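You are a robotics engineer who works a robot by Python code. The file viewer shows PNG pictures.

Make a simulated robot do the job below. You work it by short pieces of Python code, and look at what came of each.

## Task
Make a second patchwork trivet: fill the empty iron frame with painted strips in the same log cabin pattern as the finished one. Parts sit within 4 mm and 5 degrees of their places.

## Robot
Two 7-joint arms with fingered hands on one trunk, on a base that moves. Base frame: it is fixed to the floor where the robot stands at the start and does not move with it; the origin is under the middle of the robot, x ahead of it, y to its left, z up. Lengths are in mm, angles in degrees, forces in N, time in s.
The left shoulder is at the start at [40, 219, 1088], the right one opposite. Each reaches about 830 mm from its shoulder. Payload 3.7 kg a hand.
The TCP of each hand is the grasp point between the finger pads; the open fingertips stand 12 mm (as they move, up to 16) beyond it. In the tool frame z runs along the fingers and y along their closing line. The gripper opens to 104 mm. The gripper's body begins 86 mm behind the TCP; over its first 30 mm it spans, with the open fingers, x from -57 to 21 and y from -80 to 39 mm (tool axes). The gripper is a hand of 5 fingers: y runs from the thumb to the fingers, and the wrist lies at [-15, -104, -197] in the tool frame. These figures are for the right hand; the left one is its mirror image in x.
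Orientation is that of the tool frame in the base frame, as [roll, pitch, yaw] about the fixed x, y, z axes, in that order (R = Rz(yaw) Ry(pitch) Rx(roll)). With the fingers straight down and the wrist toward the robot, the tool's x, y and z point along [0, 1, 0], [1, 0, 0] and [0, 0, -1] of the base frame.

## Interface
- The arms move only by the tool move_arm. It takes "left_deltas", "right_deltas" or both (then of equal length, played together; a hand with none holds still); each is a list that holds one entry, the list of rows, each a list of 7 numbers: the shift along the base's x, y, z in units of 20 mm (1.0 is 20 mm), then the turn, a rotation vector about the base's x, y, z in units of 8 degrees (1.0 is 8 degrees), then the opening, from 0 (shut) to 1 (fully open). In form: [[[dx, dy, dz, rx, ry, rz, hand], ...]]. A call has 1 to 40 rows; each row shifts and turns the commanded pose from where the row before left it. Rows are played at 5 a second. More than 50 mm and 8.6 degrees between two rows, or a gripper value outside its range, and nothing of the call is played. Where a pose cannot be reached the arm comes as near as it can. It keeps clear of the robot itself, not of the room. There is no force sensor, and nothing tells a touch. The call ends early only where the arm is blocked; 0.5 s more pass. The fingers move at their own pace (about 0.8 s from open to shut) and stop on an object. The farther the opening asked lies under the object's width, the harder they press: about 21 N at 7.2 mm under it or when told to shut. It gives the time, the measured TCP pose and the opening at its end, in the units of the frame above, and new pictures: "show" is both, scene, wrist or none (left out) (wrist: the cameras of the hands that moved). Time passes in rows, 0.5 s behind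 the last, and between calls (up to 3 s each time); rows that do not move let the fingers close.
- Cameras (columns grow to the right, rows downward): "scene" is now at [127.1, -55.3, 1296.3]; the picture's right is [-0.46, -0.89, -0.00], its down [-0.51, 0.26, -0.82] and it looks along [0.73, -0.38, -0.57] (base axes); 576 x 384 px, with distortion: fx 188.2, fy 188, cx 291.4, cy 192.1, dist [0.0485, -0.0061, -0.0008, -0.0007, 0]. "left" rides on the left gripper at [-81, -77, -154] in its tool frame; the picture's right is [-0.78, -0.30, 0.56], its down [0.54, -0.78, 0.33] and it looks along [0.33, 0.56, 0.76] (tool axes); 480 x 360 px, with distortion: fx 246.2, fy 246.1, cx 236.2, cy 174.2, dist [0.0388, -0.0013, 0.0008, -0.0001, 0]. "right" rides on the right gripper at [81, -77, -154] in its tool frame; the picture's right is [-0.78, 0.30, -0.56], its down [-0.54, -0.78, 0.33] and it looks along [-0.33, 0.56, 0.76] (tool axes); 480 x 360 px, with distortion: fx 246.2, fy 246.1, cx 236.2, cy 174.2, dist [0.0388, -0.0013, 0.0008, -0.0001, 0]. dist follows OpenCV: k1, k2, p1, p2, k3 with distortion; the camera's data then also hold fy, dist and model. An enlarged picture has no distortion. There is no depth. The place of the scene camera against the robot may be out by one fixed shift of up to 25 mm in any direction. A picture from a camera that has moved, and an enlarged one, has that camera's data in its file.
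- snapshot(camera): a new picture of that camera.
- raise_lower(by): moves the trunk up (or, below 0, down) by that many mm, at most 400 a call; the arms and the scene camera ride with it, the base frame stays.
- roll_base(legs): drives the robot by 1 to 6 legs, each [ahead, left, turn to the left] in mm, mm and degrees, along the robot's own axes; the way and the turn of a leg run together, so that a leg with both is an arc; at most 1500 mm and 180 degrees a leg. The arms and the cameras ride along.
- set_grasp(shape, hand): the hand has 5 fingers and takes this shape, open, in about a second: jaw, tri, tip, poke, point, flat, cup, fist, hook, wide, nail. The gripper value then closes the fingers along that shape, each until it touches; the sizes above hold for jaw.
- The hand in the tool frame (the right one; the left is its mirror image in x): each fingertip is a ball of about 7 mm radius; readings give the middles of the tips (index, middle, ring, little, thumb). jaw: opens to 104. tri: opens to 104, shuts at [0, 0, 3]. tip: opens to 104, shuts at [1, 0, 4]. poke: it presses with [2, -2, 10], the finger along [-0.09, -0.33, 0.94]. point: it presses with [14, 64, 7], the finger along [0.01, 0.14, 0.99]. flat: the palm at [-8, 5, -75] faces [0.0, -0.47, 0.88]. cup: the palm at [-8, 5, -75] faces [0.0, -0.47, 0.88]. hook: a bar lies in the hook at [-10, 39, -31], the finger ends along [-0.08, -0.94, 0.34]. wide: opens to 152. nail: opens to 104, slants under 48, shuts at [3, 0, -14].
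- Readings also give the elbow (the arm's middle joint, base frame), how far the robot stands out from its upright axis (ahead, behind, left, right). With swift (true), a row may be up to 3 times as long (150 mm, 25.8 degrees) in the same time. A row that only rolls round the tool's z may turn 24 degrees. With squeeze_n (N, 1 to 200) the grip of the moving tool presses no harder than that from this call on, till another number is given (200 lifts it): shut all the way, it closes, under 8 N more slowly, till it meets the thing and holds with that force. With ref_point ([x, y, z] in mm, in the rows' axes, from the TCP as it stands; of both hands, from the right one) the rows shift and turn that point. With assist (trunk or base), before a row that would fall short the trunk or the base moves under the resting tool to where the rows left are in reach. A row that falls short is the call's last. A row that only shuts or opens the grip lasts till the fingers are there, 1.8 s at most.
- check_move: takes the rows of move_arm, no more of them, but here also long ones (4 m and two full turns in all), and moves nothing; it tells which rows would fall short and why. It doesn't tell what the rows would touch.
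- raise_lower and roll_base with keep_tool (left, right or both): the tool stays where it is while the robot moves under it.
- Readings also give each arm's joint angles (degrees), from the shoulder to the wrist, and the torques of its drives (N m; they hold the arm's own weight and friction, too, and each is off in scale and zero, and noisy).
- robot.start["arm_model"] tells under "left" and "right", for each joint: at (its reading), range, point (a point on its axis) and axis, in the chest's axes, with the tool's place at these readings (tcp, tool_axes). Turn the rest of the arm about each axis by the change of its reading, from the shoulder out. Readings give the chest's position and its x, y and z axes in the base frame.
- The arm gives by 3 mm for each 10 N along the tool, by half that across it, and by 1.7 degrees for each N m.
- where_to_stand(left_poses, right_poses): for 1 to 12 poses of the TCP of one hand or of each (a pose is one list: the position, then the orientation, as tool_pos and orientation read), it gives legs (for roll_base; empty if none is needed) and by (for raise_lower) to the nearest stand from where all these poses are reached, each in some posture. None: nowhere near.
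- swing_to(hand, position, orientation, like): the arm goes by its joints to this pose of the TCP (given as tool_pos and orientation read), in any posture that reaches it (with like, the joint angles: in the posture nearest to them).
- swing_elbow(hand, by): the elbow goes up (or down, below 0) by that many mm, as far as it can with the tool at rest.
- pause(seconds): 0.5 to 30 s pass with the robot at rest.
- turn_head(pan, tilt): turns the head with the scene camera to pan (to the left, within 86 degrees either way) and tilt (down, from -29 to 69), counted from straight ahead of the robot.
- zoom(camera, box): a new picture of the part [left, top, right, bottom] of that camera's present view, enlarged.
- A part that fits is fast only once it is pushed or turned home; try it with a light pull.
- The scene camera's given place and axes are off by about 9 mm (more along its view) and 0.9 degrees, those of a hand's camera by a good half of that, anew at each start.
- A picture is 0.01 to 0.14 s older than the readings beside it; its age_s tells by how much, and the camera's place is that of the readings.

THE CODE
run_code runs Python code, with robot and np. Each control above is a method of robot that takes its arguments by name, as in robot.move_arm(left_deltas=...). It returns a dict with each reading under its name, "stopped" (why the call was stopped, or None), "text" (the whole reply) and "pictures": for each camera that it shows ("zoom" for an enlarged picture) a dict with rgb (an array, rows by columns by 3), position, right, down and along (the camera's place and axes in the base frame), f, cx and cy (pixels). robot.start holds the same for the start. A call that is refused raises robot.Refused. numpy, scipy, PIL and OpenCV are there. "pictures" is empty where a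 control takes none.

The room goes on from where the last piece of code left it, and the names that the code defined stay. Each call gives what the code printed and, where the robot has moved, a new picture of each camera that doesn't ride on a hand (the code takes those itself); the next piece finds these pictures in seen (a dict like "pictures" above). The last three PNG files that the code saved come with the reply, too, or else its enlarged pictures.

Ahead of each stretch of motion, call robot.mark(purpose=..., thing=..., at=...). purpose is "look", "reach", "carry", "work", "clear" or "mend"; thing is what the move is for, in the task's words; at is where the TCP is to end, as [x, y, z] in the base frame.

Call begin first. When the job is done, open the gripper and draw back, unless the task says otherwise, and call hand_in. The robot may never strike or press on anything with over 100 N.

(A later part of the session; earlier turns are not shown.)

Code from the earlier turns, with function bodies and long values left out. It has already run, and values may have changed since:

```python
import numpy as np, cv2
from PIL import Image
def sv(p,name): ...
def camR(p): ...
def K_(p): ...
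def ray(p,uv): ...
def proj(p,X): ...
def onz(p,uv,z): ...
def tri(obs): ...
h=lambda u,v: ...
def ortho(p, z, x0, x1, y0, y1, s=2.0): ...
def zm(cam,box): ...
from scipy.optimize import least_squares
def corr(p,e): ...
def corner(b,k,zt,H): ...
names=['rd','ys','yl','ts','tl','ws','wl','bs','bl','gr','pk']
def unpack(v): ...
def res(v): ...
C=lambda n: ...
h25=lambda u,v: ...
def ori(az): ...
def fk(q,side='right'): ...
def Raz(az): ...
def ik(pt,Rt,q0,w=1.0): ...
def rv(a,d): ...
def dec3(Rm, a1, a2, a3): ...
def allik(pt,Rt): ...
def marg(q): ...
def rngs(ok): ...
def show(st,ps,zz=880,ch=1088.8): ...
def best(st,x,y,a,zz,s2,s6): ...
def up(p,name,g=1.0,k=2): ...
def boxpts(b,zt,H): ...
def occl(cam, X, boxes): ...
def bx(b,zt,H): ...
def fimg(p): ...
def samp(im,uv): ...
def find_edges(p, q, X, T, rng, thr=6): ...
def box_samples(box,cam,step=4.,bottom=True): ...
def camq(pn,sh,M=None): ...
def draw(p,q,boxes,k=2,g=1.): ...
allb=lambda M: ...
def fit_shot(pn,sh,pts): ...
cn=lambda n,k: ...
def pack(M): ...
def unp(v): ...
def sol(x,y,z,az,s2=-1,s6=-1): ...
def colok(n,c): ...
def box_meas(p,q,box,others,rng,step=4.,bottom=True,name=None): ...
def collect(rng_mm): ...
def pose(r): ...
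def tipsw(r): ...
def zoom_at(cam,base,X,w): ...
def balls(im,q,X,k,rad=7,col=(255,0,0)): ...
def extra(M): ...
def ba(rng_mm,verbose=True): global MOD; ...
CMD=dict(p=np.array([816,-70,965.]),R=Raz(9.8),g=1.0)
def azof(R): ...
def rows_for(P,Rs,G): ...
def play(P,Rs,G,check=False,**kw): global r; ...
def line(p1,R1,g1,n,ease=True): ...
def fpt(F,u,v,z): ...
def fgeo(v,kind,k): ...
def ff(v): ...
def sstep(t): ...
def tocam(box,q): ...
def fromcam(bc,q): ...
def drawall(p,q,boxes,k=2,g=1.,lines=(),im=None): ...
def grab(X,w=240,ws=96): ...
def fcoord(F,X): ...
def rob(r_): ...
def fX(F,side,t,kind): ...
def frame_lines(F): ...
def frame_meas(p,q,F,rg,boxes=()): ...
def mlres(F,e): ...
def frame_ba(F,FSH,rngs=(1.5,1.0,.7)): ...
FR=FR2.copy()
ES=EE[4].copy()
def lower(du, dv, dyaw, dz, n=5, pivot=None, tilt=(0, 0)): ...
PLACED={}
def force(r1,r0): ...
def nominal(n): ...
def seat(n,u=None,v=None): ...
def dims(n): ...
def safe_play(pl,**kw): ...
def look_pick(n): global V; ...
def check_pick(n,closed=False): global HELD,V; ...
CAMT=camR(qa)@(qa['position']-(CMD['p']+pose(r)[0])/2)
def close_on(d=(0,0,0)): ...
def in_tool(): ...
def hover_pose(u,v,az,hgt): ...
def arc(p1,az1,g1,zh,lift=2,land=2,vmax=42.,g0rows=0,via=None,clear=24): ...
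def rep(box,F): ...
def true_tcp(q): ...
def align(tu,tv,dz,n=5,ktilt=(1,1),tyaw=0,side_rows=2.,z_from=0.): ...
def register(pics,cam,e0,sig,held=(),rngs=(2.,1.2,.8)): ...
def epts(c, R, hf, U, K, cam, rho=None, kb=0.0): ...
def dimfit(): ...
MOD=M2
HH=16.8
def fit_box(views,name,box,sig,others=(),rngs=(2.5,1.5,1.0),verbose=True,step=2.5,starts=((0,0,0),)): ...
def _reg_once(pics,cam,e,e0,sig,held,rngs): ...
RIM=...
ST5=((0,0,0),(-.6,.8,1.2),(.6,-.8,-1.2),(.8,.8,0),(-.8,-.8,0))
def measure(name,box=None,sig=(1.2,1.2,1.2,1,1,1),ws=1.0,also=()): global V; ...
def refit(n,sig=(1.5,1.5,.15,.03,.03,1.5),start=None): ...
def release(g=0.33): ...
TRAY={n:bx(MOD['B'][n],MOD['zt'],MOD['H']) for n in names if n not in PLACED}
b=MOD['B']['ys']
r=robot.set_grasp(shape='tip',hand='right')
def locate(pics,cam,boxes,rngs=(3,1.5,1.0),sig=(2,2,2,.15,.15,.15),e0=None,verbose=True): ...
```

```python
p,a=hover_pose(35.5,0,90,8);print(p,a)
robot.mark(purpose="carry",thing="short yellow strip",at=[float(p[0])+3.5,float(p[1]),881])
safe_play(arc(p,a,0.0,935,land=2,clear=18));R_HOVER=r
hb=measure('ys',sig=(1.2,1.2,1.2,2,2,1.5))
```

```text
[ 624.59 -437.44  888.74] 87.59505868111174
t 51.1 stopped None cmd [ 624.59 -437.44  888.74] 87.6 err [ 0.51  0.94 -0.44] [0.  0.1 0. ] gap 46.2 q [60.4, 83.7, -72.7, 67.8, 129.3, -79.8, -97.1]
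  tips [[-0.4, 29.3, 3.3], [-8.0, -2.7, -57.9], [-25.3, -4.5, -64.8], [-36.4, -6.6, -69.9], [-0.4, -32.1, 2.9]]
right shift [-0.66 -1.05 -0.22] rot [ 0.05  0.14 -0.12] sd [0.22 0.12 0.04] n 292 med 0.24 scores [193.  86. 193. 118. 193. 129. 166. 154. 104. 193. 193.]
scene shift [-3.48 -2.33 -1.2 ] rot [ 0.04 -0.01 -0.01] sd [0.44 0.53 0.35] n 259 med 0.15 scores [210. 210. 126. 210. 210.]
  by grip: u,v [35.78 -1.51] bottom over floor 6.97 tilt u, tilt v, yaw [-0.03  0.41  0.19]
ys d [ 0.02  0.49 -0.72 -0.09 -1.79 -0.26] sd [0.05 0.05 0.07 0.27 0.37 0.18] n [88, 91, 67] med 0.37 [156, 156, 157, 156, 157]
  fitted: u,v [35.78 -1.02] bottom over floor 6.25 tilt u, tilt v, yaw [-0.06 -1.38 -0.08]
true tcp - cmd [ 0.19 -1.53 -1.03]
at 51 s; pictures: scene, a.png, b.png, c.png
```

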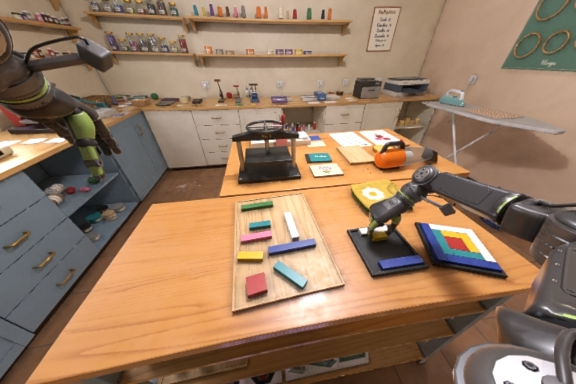

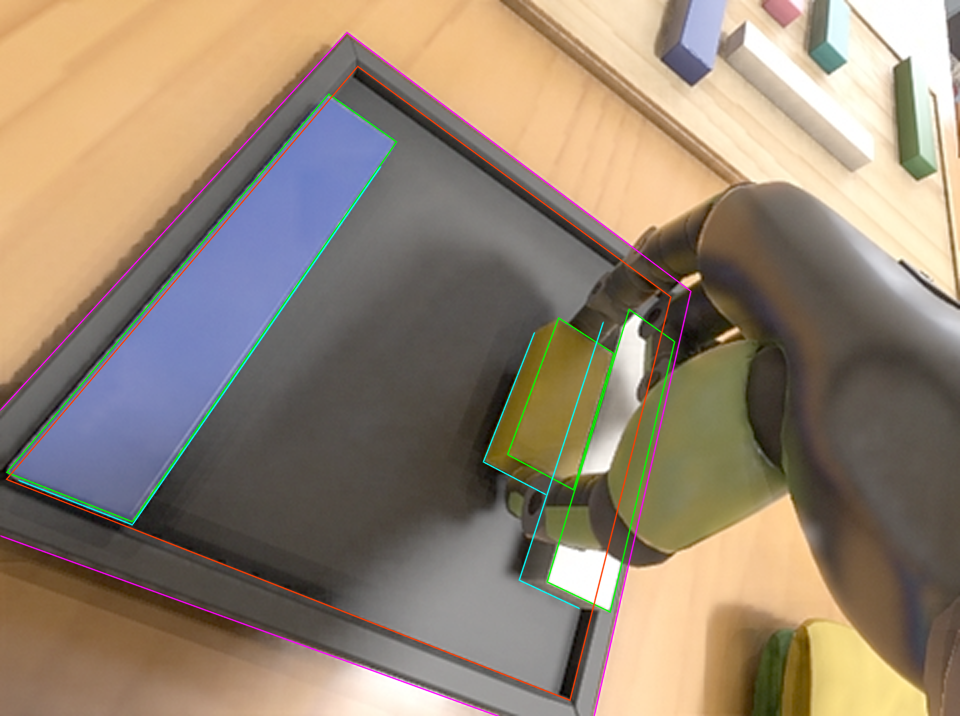

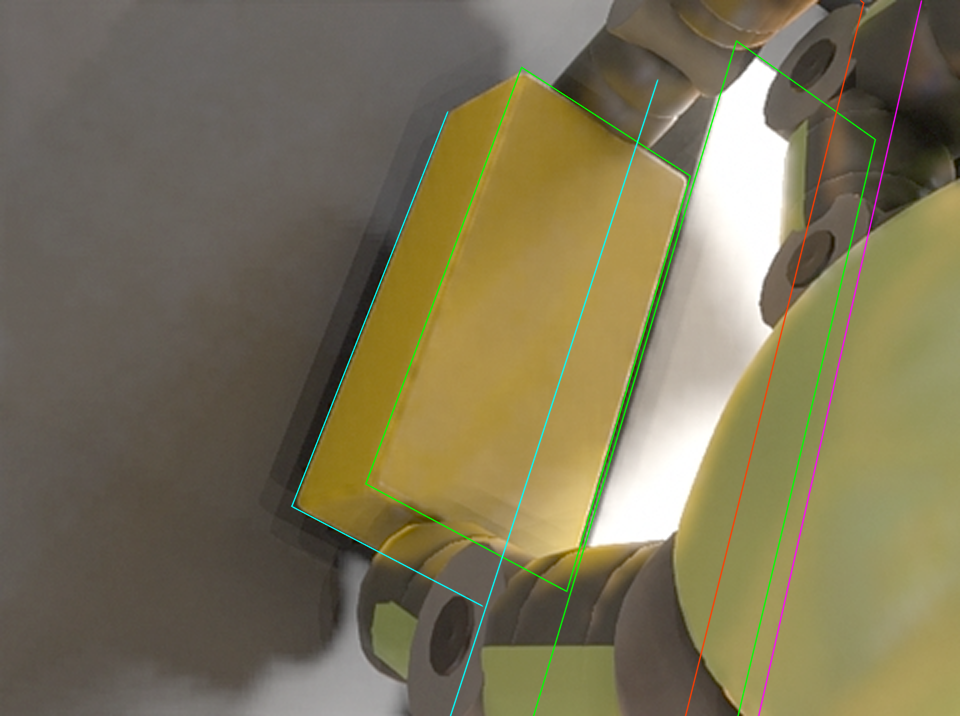

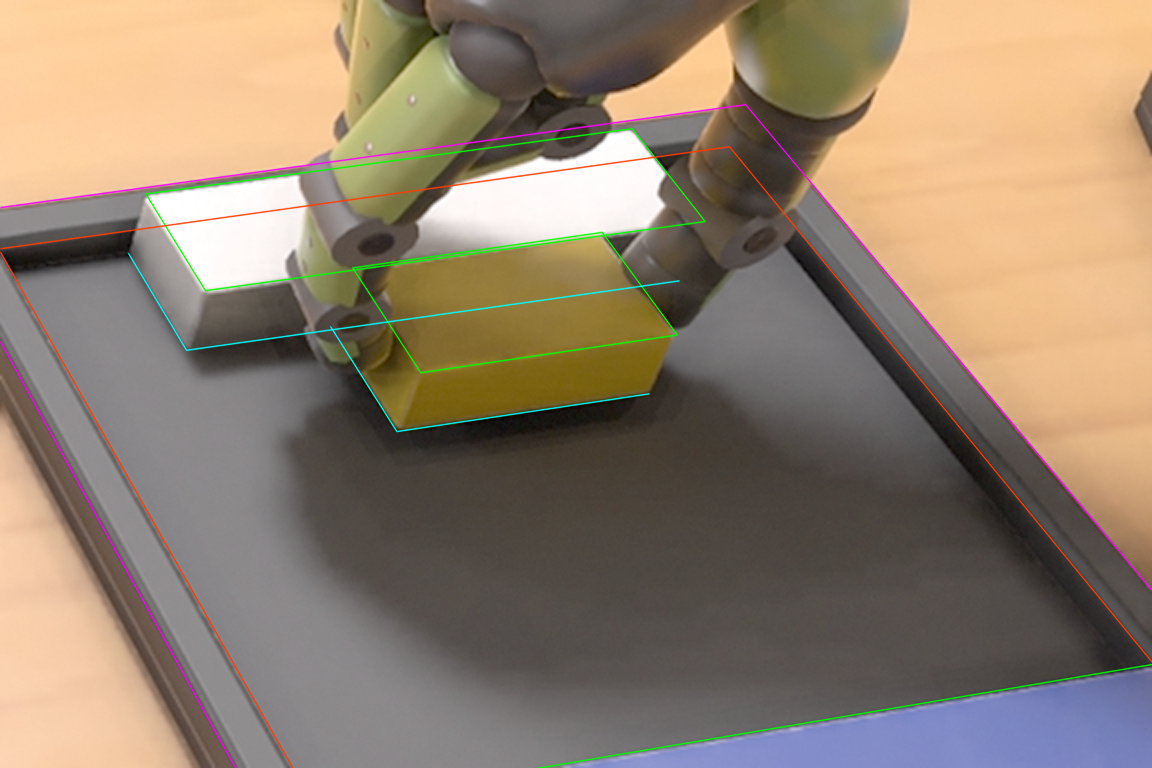

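```python
HELD=tocam(hb,V['qa'])
play(*align(40.2,0.0,-6.2,n=4,ktilt=(0,.5),tyaw=-0.1,side_rows=3.));force(r,R_HOVER)
hb=measure('ys',sig=(1.2,1.2,1.2,2,2,1.5));refit('ws');refit('bs')
```

```text
u,v [35.78 -1.02] bottom over floor 6.25 tilt u, tilt v, yaw [-0.06 -1.38 -0.08]
true tcp - cmd [ 0.19 -1.53 -1.03] shift [4.57 0.86 0.  ] turn [ 0.02  0.69 -0.02]
t 52.4 stopped None cmd [ 629.17 -436.58  882.54] 87.57 err [0.03 0.48 0.26] [ 0.01  0.11 -0.07] gap 46.2 q [60.2, 82.0, -72.6, 65.6, 129.1, -80.4, -97.4]
  tips [[-0.4, 29.3, 3.3], [-8.0, -2.7, -57.9], [-25.3, -4.5, -64.8], [-36.4, -6.6, -69.9], [-0.4, -32.1, 2.9]]
dtau [ 0.77 -0.51  0.11 -1.07 -0.08 -0.09  0.01] force on hand [ 0.07  0.96 -0.96]
right shift [ 0.38 -2.76 -0.95] rot [ 0.09 -0.04 -0.03] sd [0.22 0.12 0.05] n 239 med 0.25 scores [ 69.  71.  62.  81. 169.  93. 168. 169.  66.  61.  99.]
scene shift [-3.2  -2.39 -1.09] rot [ 0.02 -0.    0.  ] sd [0.44 0.54 0.37] n 261 med 0.2 scores [200. 200. 128. 200. 200.]
  by grip: u,v [40.22 -0.21] bottom over floor 0.38 tilt u, tilt v, yaw [ 0.02 -0.72 -0.11]
ys d [-0.15 -0.07  0.25 -0.4  -0.98 -0.18] sd [0.05 0.06 0.08 0.31 0.37 0.18] n [91, 92, 71] med 0.38 [153, 153, 153, 154, 153]
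  fitted: u,v [40.07 -0.29] bottom over floor 0.64 tilt u, tilt v, yaw [-0.34 -1.71 -0.29]
true tcp - cmd [ 0.2  -1.76 -0.7 ]
ws d [ 0.54 -0.11 -0.04 -0.01 -0.   -0.02] sd [0.08 0.06 0.09 0.03 0.03 0.06] n [0, 0, 0, 0, 8, 19, 0, 59] med 0.37 [55]
u,v [65.61 -1.42] bottom over floor -0.04 tilt u, tilt v, yaw [-0.01 -0.   -0.02]
bs d [-0.14 -0.1   0.21 -0.   -0.01  0.1 ] sd [0.02 0.03 0.03 0.02 0.03 0.02] n [30, 32, 8, 2, 0, 0, 0, 140] med 0.21 [166]
u,v [-65.14 -13.02] bottom over floor 0.21 tilt u, tilt v, yaw [-0.   -0.01  0.1 ]
at 52 s; pictures: scene, a.png, b.png, c.png
```

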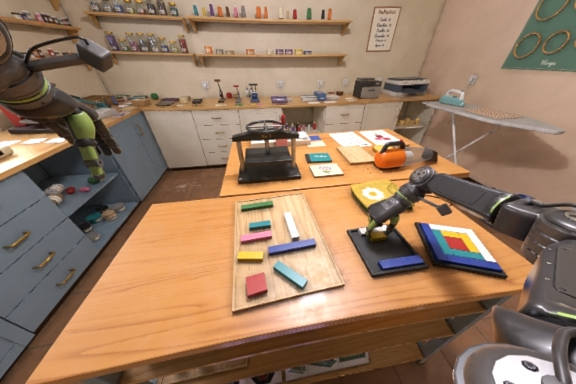

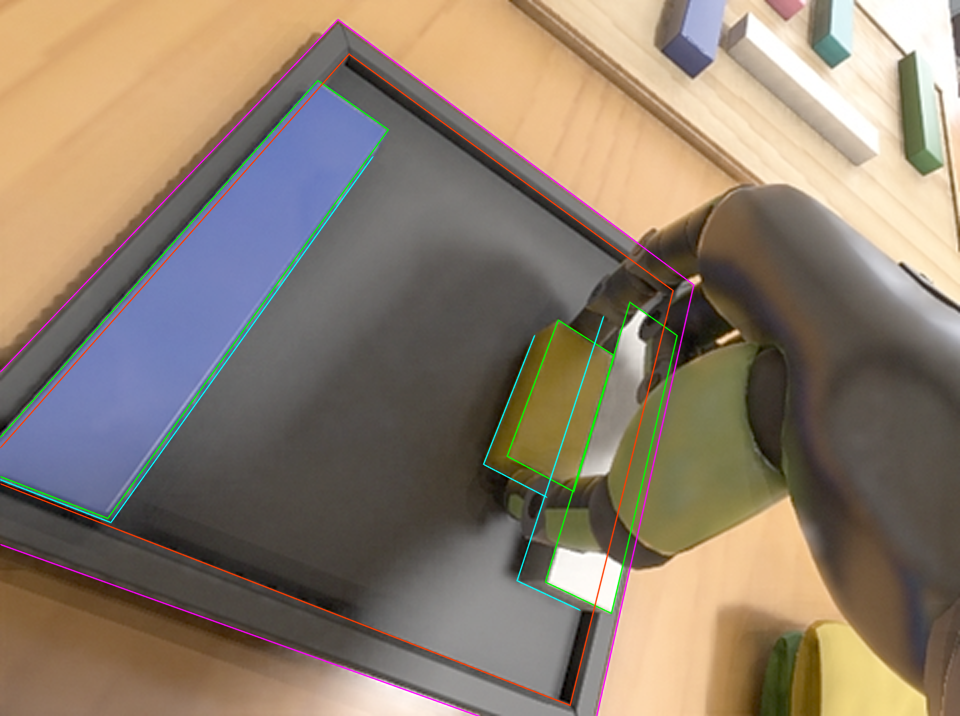

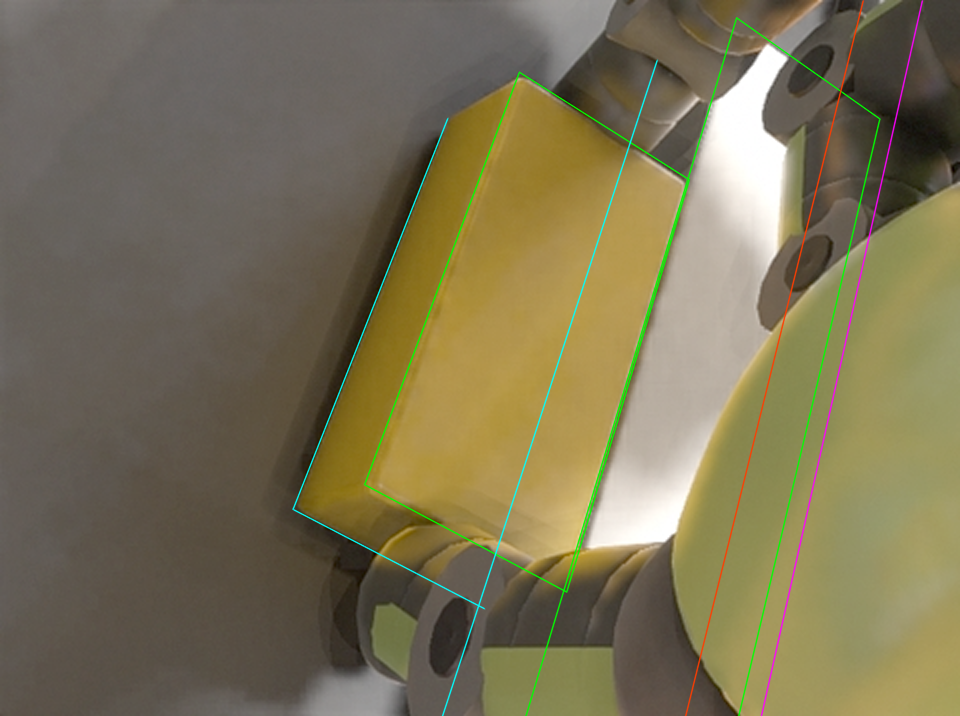

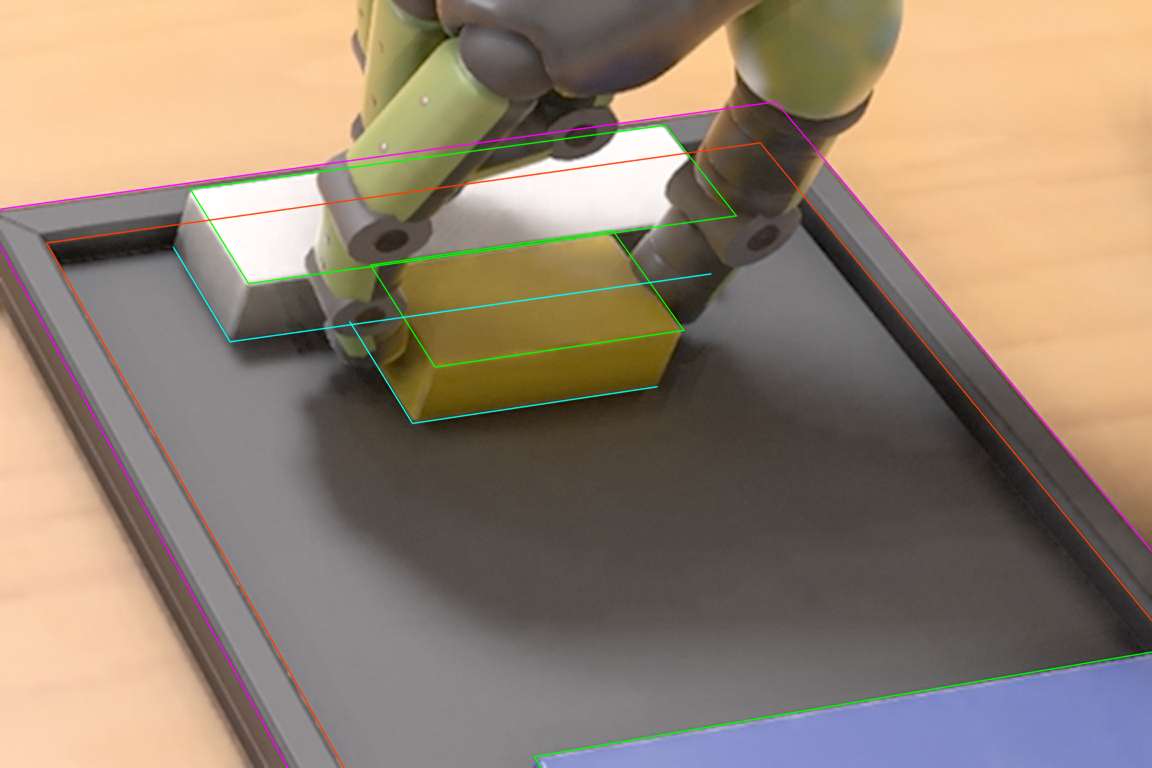

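```python
def e_from_cmd(p,off):
    q=corr(p,MOD['E']['right']);want=CMD['p']+off+camR(q).T@CAMT
    return np.r_[camR(p)@(want-q['position']),0,0,0]
def measure(name,box=None,sig=(1.2,1.2,1.2,1,1,1),ws=1.0,off=None):
    global V,OFF
    Wf=robot.snapshot(camera='right')['pictures']['right'];Sf=robot.snapshot(camera='scene')['pictures']['scene']
    e0=e_from_cmd(Wf,OFF if off is None else np.array(off,float))
    hb=fromcam(HELD,corr(Wf,MOD['E']['right']+e0)) if box is None else box
    hf=np.array(nominal(name)[2]);hf=np.r_[hf if (hf[0]>hf[1])==(hb[2][0]>hb[2][1]) else hf[::-1],HH]/2
    Wa=zoom_at('right',Wf,hb[0],220);Wb=zoom_at('right',Wf,fpt(FR,0,0,FR[3]),400);Sa=zoom_at('scene',Sf,fpt(FR,0,0,FR[3]+5),102)
    tiles=[zm('right',[x,y,x+160,y+120]) for x in (0,160,320) for y in (0,120,240) if (x,y) not in ((320,120),(320,240))]
    Sb=zoom_at('scene',Sf,hb[0],64);Wc=zoom_at('right',Wf,hb[0]+CMD['R']@[min(np.abs(CMD['R'][:,0]@hb[1])@hb[2]-12,30),0,0],140)
    ew=register(tiles,'right',e0,[1.3,1.3,1.3,.12,.12,.12],[hb]);es=register([Sa],'scene',ES,[1.3,1.3,1.3,.06,.06,.06],[hb])
    cw=lambda p:corr(p,MOD['E']['right']+ew);cs=lambda p:corr(p,MOD['E']['scene']+es);qa,qb,qs=cw(Wa),cw(Wb),cs(Sa)
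    if box is None: hb=fromcam(HELD,qa);print('  by grip:',end=' ');rep(hb,FR)
    oth=[PLACED[o] for o in PLACED if o!=name];hb=(hb[0],hb[1],hf)
    hb=fit_box([(Wa,qa,.7),(Wc,cw(Wc),1),(Sb,cs(Sb),ws)],name,hb,sig,oth+RIM,starts=ST5);print('  fitted:',end=' ');fc,e_=rep(hb,FR)
    bs_=[hb]+oth
    Image.fromarray(drawall(Wb,qb,bs_,2,.6,frame_lines(FR))).save('a.png');Image.fromarray(drawall(Wc,cw(Wc),bs_,2,.6,frame_lines(FR))).save('b.png');Image.fromarray(drawall(Sb,cs(Sb),bs_,2,.6,frame_lines(FR))).save('c.png')
    V=dict(Wf=Wf,Sf=Sf,Wa=Wa,Wb=Wb,Wc=Wc,Sa=Sa,Sb=Sb,qa=qa,qb=qb,qs=qs,qsb=cs(Sb),ew=ew,es=es,hb=hb,fc=fc,rpy=e_,tiles=tiles,cw=cw,cs=cs)
    OFF=true_tcp(qa)-CMD['p'];print('true tcp - cmd',OFF)
    return hb
OFF=np.array([.2,-1.7,-.8])
release(0.6)
hb=measure('ys',box=seat('ys',40.1,-.3),sig=(1.5,1.5,.5,.3,.3,1.5));refit('ys',start=hb)
```

```text
t 53.7 stopped None cmd [ 629.17 -436.58  882.54] 87.57 err [-0.97 -1.12  0.56] [ 0.01  0.11 -0.07] gap 63.7 q [60.2, 82.0, -72.6, 65.5, 129.1, -80.4, -97.5]
  tips [[0.4, 37.1, 3.7], [-8.6, -4.6, -47.8], [-24.2, -6.9, -57.0], [-37.1, -7.8, -65.4], [0.4, -40.3, 3.3]]
right shift [ 0.27 -2.8  -0.96] rot [ 0.08 -0.   -0.05] sd [0.21 0.12 0.05] n 237 med 0.18 scores [203. 139. 202. 127. 203. 127. 154. 141. 113. 203. 203.]
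scene shift [-3.4  -2.44 -0.98] rot [ 0.03 -0.02  0.01] sd [0.43 0.51 0.34] n 257 med 0.15 scores [213. 213. 131. 213. 213.]
ys d [-0.03 -0.44  0.11 -0.13 -0.44 -0.07] sd [0.04 0.04 0.05 0.18 0.23 0.14] n [99, 99, 91] med 0.43 [176, 174, 176, 176, 174]
  fitted: u,v [40.09 -0.75] bottom over floor 0.11 tilt u, tilt v, yaw [-0.11 -0.45 -0.07]
true tcp - cmd [ 0.16 -2.38 -0.57]
ys d [-0.04 -0.04  0.13 -0.   -0.01 -0.05] sd [0.05 0.04 0.06 0.03 0.03 0.13] n [0, 0, 0, 0, 69, 29, 0, 99] med 0.51 [107]
u,v [40.05 -0.79] bottom over floor 0.13 tilt u, tilt v, yaw [-0.   -0.01 -0.05]
at 54 s; pictures: scene, a.png, b.png, c.png
```

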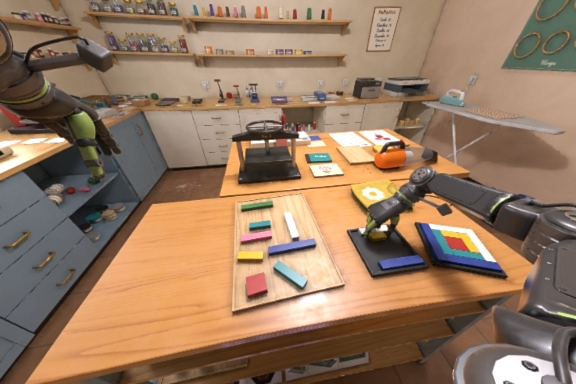

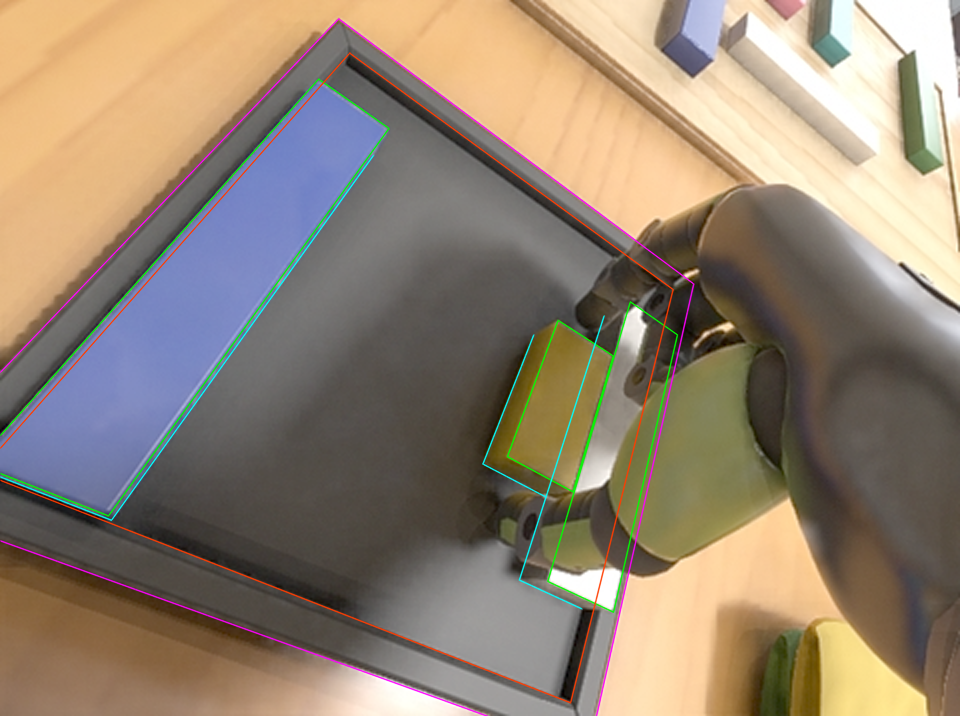

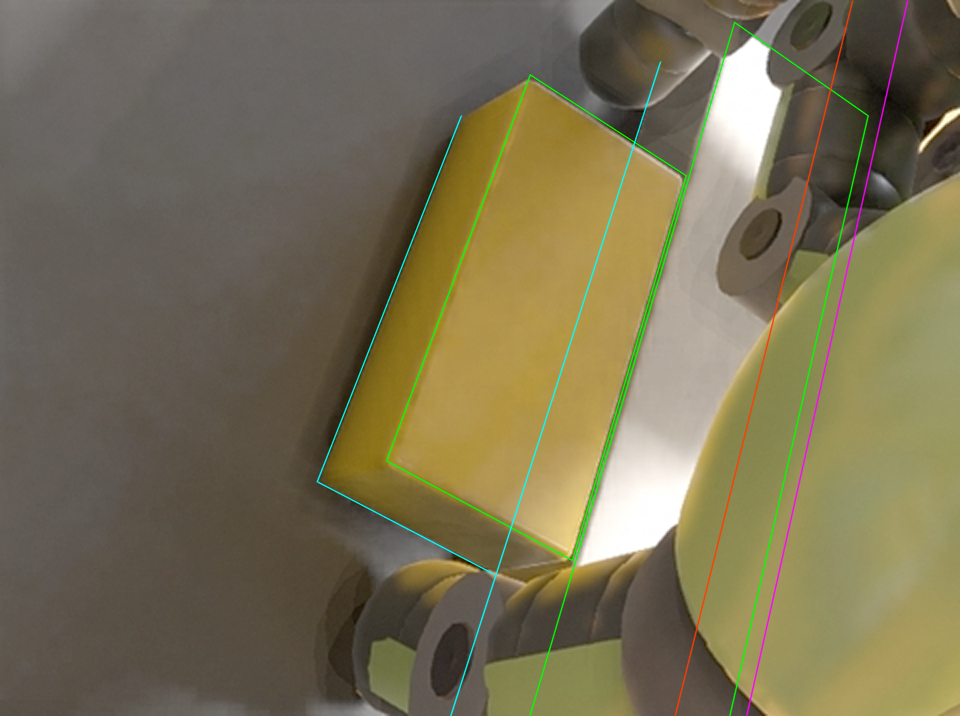

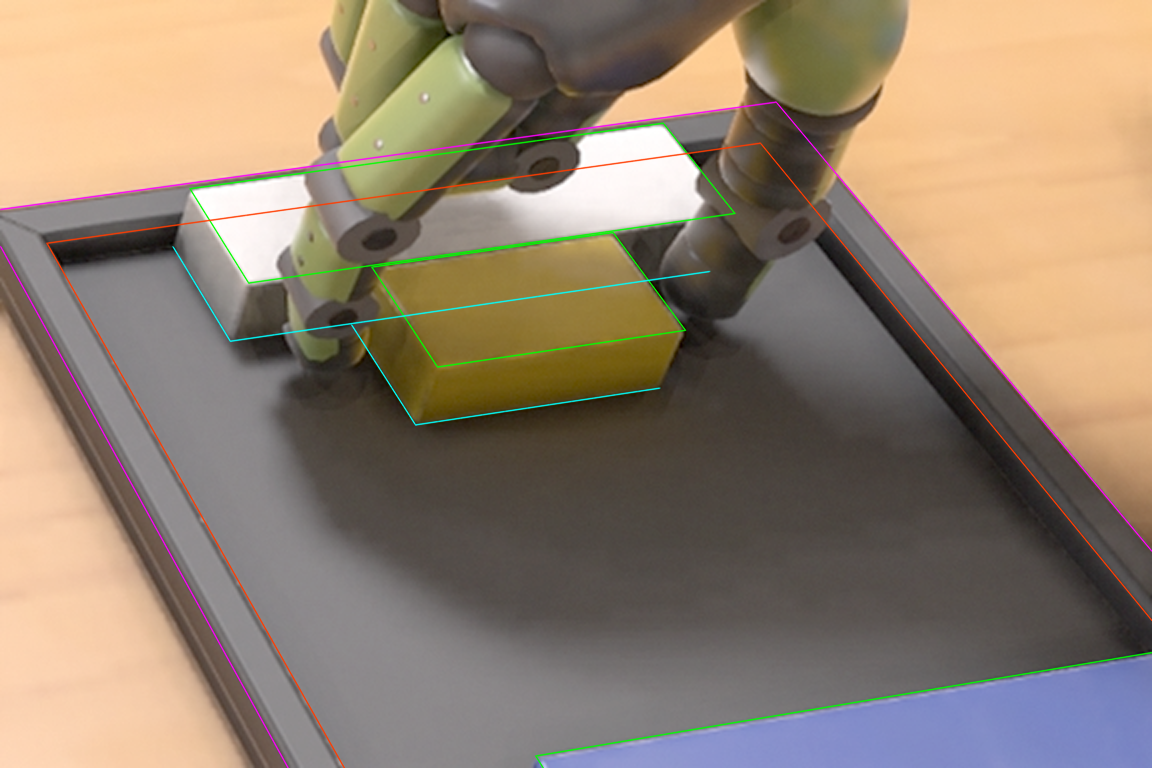

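```python
assert abs(V['fc'][0]-40)<1.5 and abs(V['fc'][1])<1.5
TRAY.pop('ys');b=MOD['B']['ts']
robot.mark(purpose="reach",thing="short teal strip",at=[b[0],b[1],884])
safe_play(arc([b[0]-0.3,b[1]+1.8,883.8],b[2]+90,0.85,930,g0rows=2))
check_pick('ts')
```

```text
t 58.1 stopped None cmd [762.08 -45.21 883.8 ] 88.54 err [-0.58 -0.19  0.3 ] [ 0.2   0.09 -0.04] gap 89.0 q [76.0, 32.6, -78.7, 53.8, 110.6, -65.5, -61.8]
  tips [[0.2, 51.4, 4.5], [-7.7, -3.4, -47.3], [-25.2, -7.3, -55.4], [-37.3, -7.0, -62.2], [0.3, -52.9, 3.4]]
right shift [ 1.14 -1.63  0.21] rot [0.07 0.04 0.01] n 404 med 0.33
scene shift [-3.85 -2.04 -0.27] rot [ 0.01 -0.02  0.01] n 443 med 0.15
true tcp [761.88 -46.95 885.13] vs cmd [-0.21 -1.74  1.33] piece in tool [-0.51 -0.05  2.53]
at 58 s; pictures: scene, a.png, b.png, c.png
```

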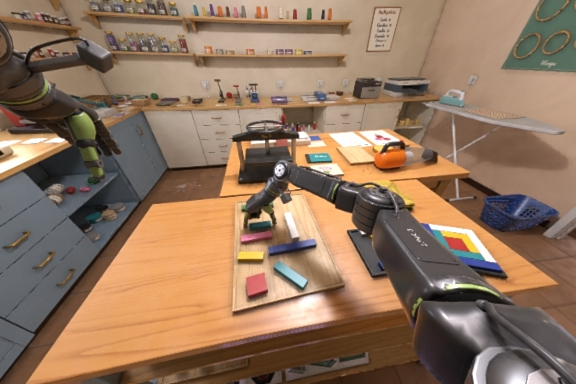

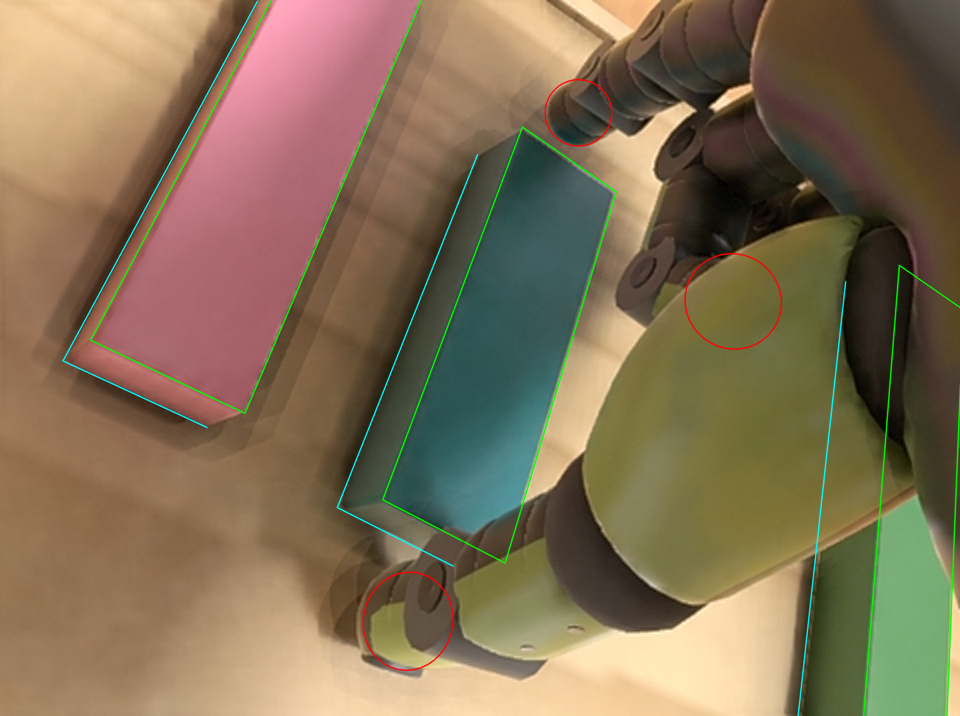

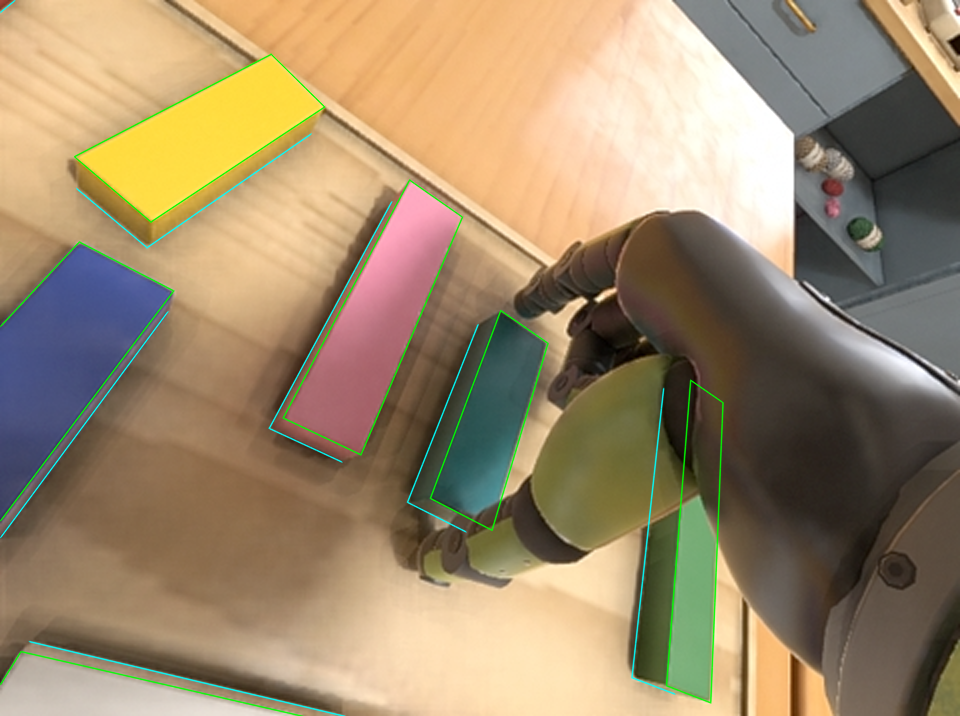

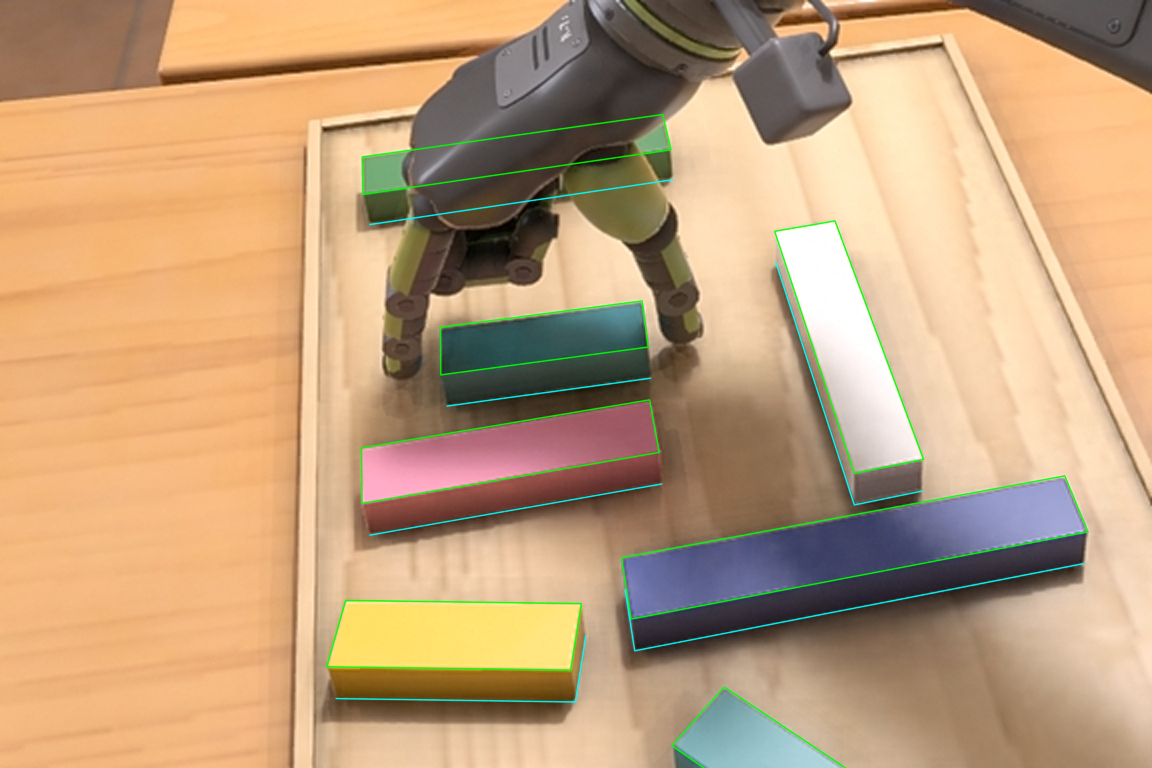

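```python
close_on([0.5,0,-1.8]);check_pick('ts',True)
```

```text
t 60.1 stopped None cmd [762.58 -45.21 882.  ] 88.54 err [-0.58 -1.79  1.6 ] [ 0.2   0.09 -0.04] gap 77.7 q [75.8, 32.3, -78.6, 53.2, 110.6, -65.5, -62.2]
  tips [[-0.3, 43.6, 2.9], [-8.5, -4.3, -53.0], [-24.5, -7.5, -59.8], [-35.8, -8.2, -66.7], [-0.2, -44.4, 4.0]]
right shift [ 1.01 -0.78 -0.13] rot [ 0.02  0.09 -0.02] n 261 med 0.25
scene shift [-3.43 -2.09 -0.29] rot [0.01 0.01 0.01] n 388 med 0.12
ts d [ 0.5   0.57 -0.5   0.05 -0.47  0.12] sd [0.08 0.06 0.1  0.19 0.33 0.15] n [98, 93] med 0.41 [120]
true tcp [762.89 -47.27 883.18] vs cmd [ 0.31 -2.06  1.18] piece in tool [0.03 0.82 1.08]
at 60 s; pictures: scene, a.png, b.png, c.png
```

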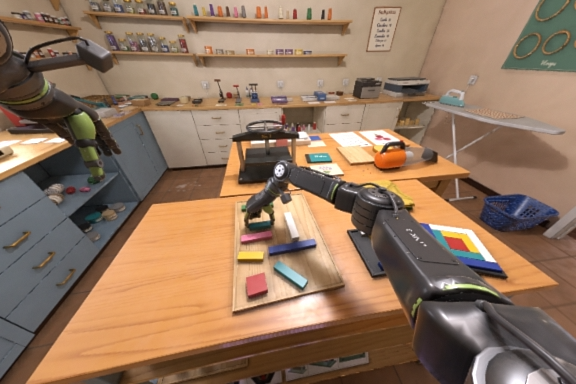

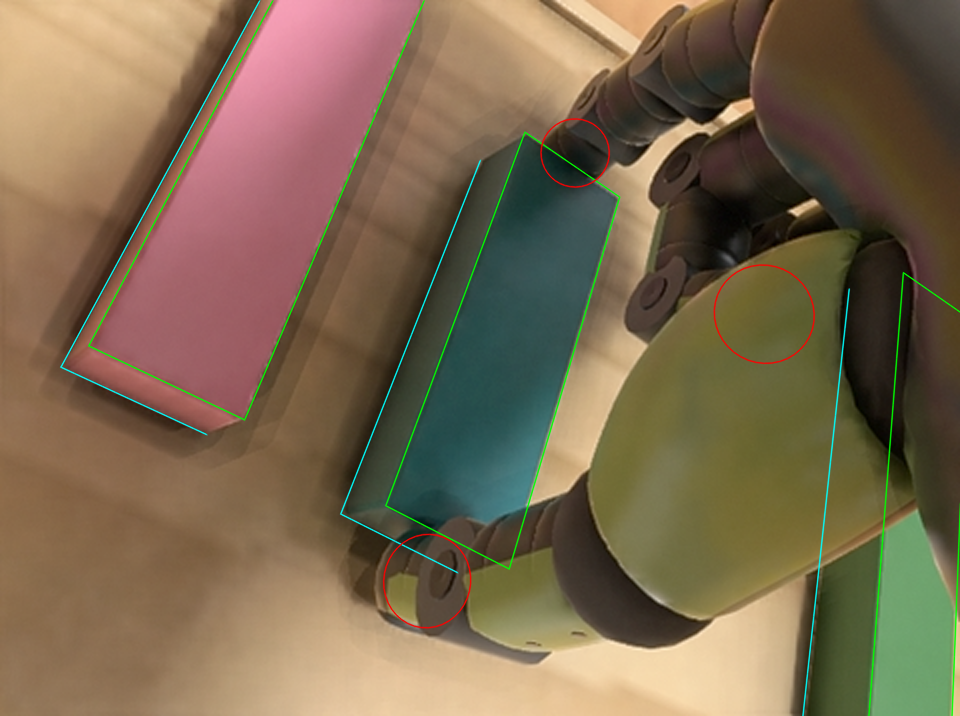

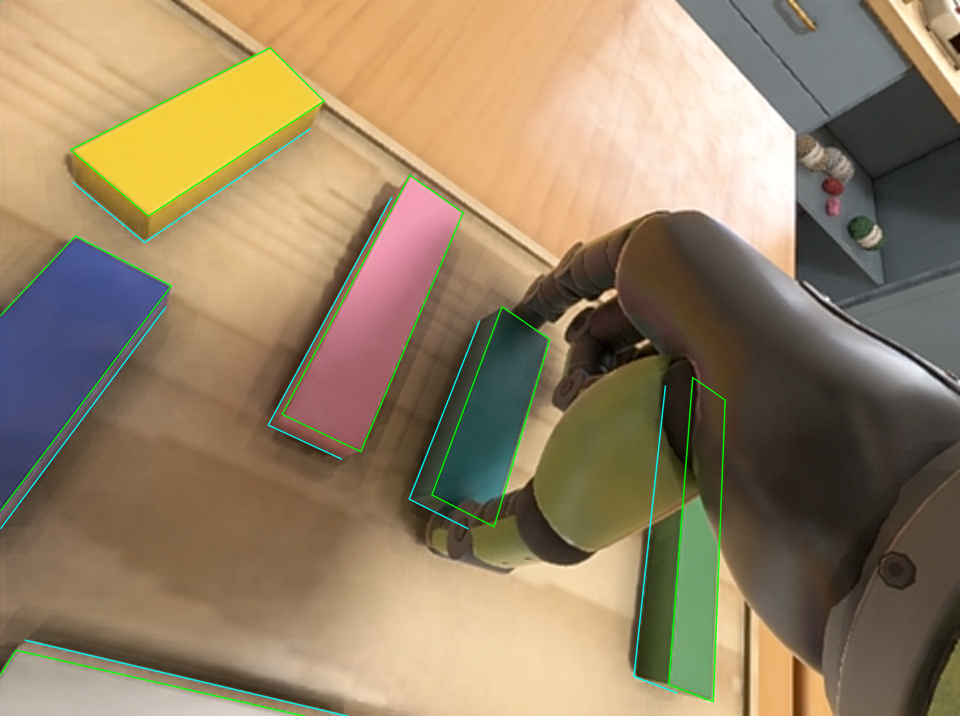

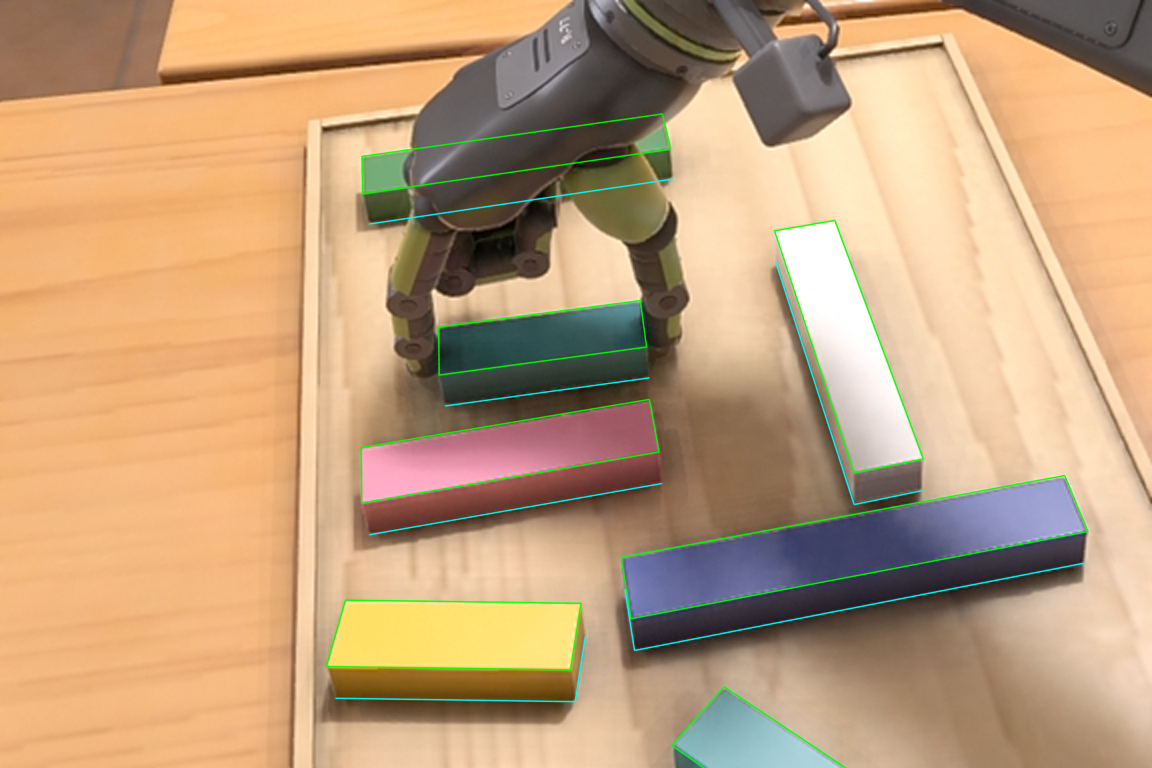

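```python
p,a=hover_pose(-35.5,-13.2+1.7,90,9);print(p,a)
robot.mark(purpose="carry",thing="short teal strip",at=[float(p[0])-4.5,float(p[1]),881])
safe_play(arc(p,a,0.0,930,land=2,clear=18));R_HOVER=r
hb=measure('ts',sig=(1.2,1.2,1.2,2,2,1.5),off=[0.2,-1.7,-.5])
```

```text
[ 552.86 -447.81  889.99] 87.82774716397613
t 64.6 stopped None cmd [ 552.86 -447.81  889.99] 87.83 err [-0.56  0.01  0.51] [-0.1   0.    0.17] gap 77.8 q [59.6, 97.6, -79.4, 83.9, 134.8, -73.5, -99.9]
  tips [[-0.3, 43.6, 2.9], [-8.0, -3.4, -57.5], [-25.0, -4.8, -66.5], [-37.4, -5.2, -71.4], [-0.2, -44.4, 4.0]]
right shift [ 0.31 -1.37  0.78] rot [ 0.05 -0.03 -0.1 ] sd [0.28 0.24 0.11] n 251 med 0.15 scores [210. 170. 210. 126. 144. 138. 210. 167. 133. 210. 211.]
scene shift [-2.77 -2.61 -1.15] rot [0.   0.   0.01] sd [0.47 0.55 0.34] n 290 med 0.28 scores [195. 195. 110. 195. 195.]
  by grip: u,v [-36.14 -13.5 ] bottom over floor 9.74 tilt u, tilt v, yaw [-0.2  -0.6   0.26]
ts d [ 0.03 -0.06  0.38 -0.55 -0.33 -0.18] sd [0.05 0.06 0.07 0.17 0.44 0.11] n [85, 89, 44] med 0.55 [115, 115, 115, 114, 114]
  fitted: u,v [-36.11 -13.56] bottom over floor 10.12 tilt u, tilt v, yaw [-0.74 -0.95  0.09]
true tcp - cmd [-0.73 -1.93  0.74]
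at 65 s; pictures: scene, a.png, b.png, c.png
```

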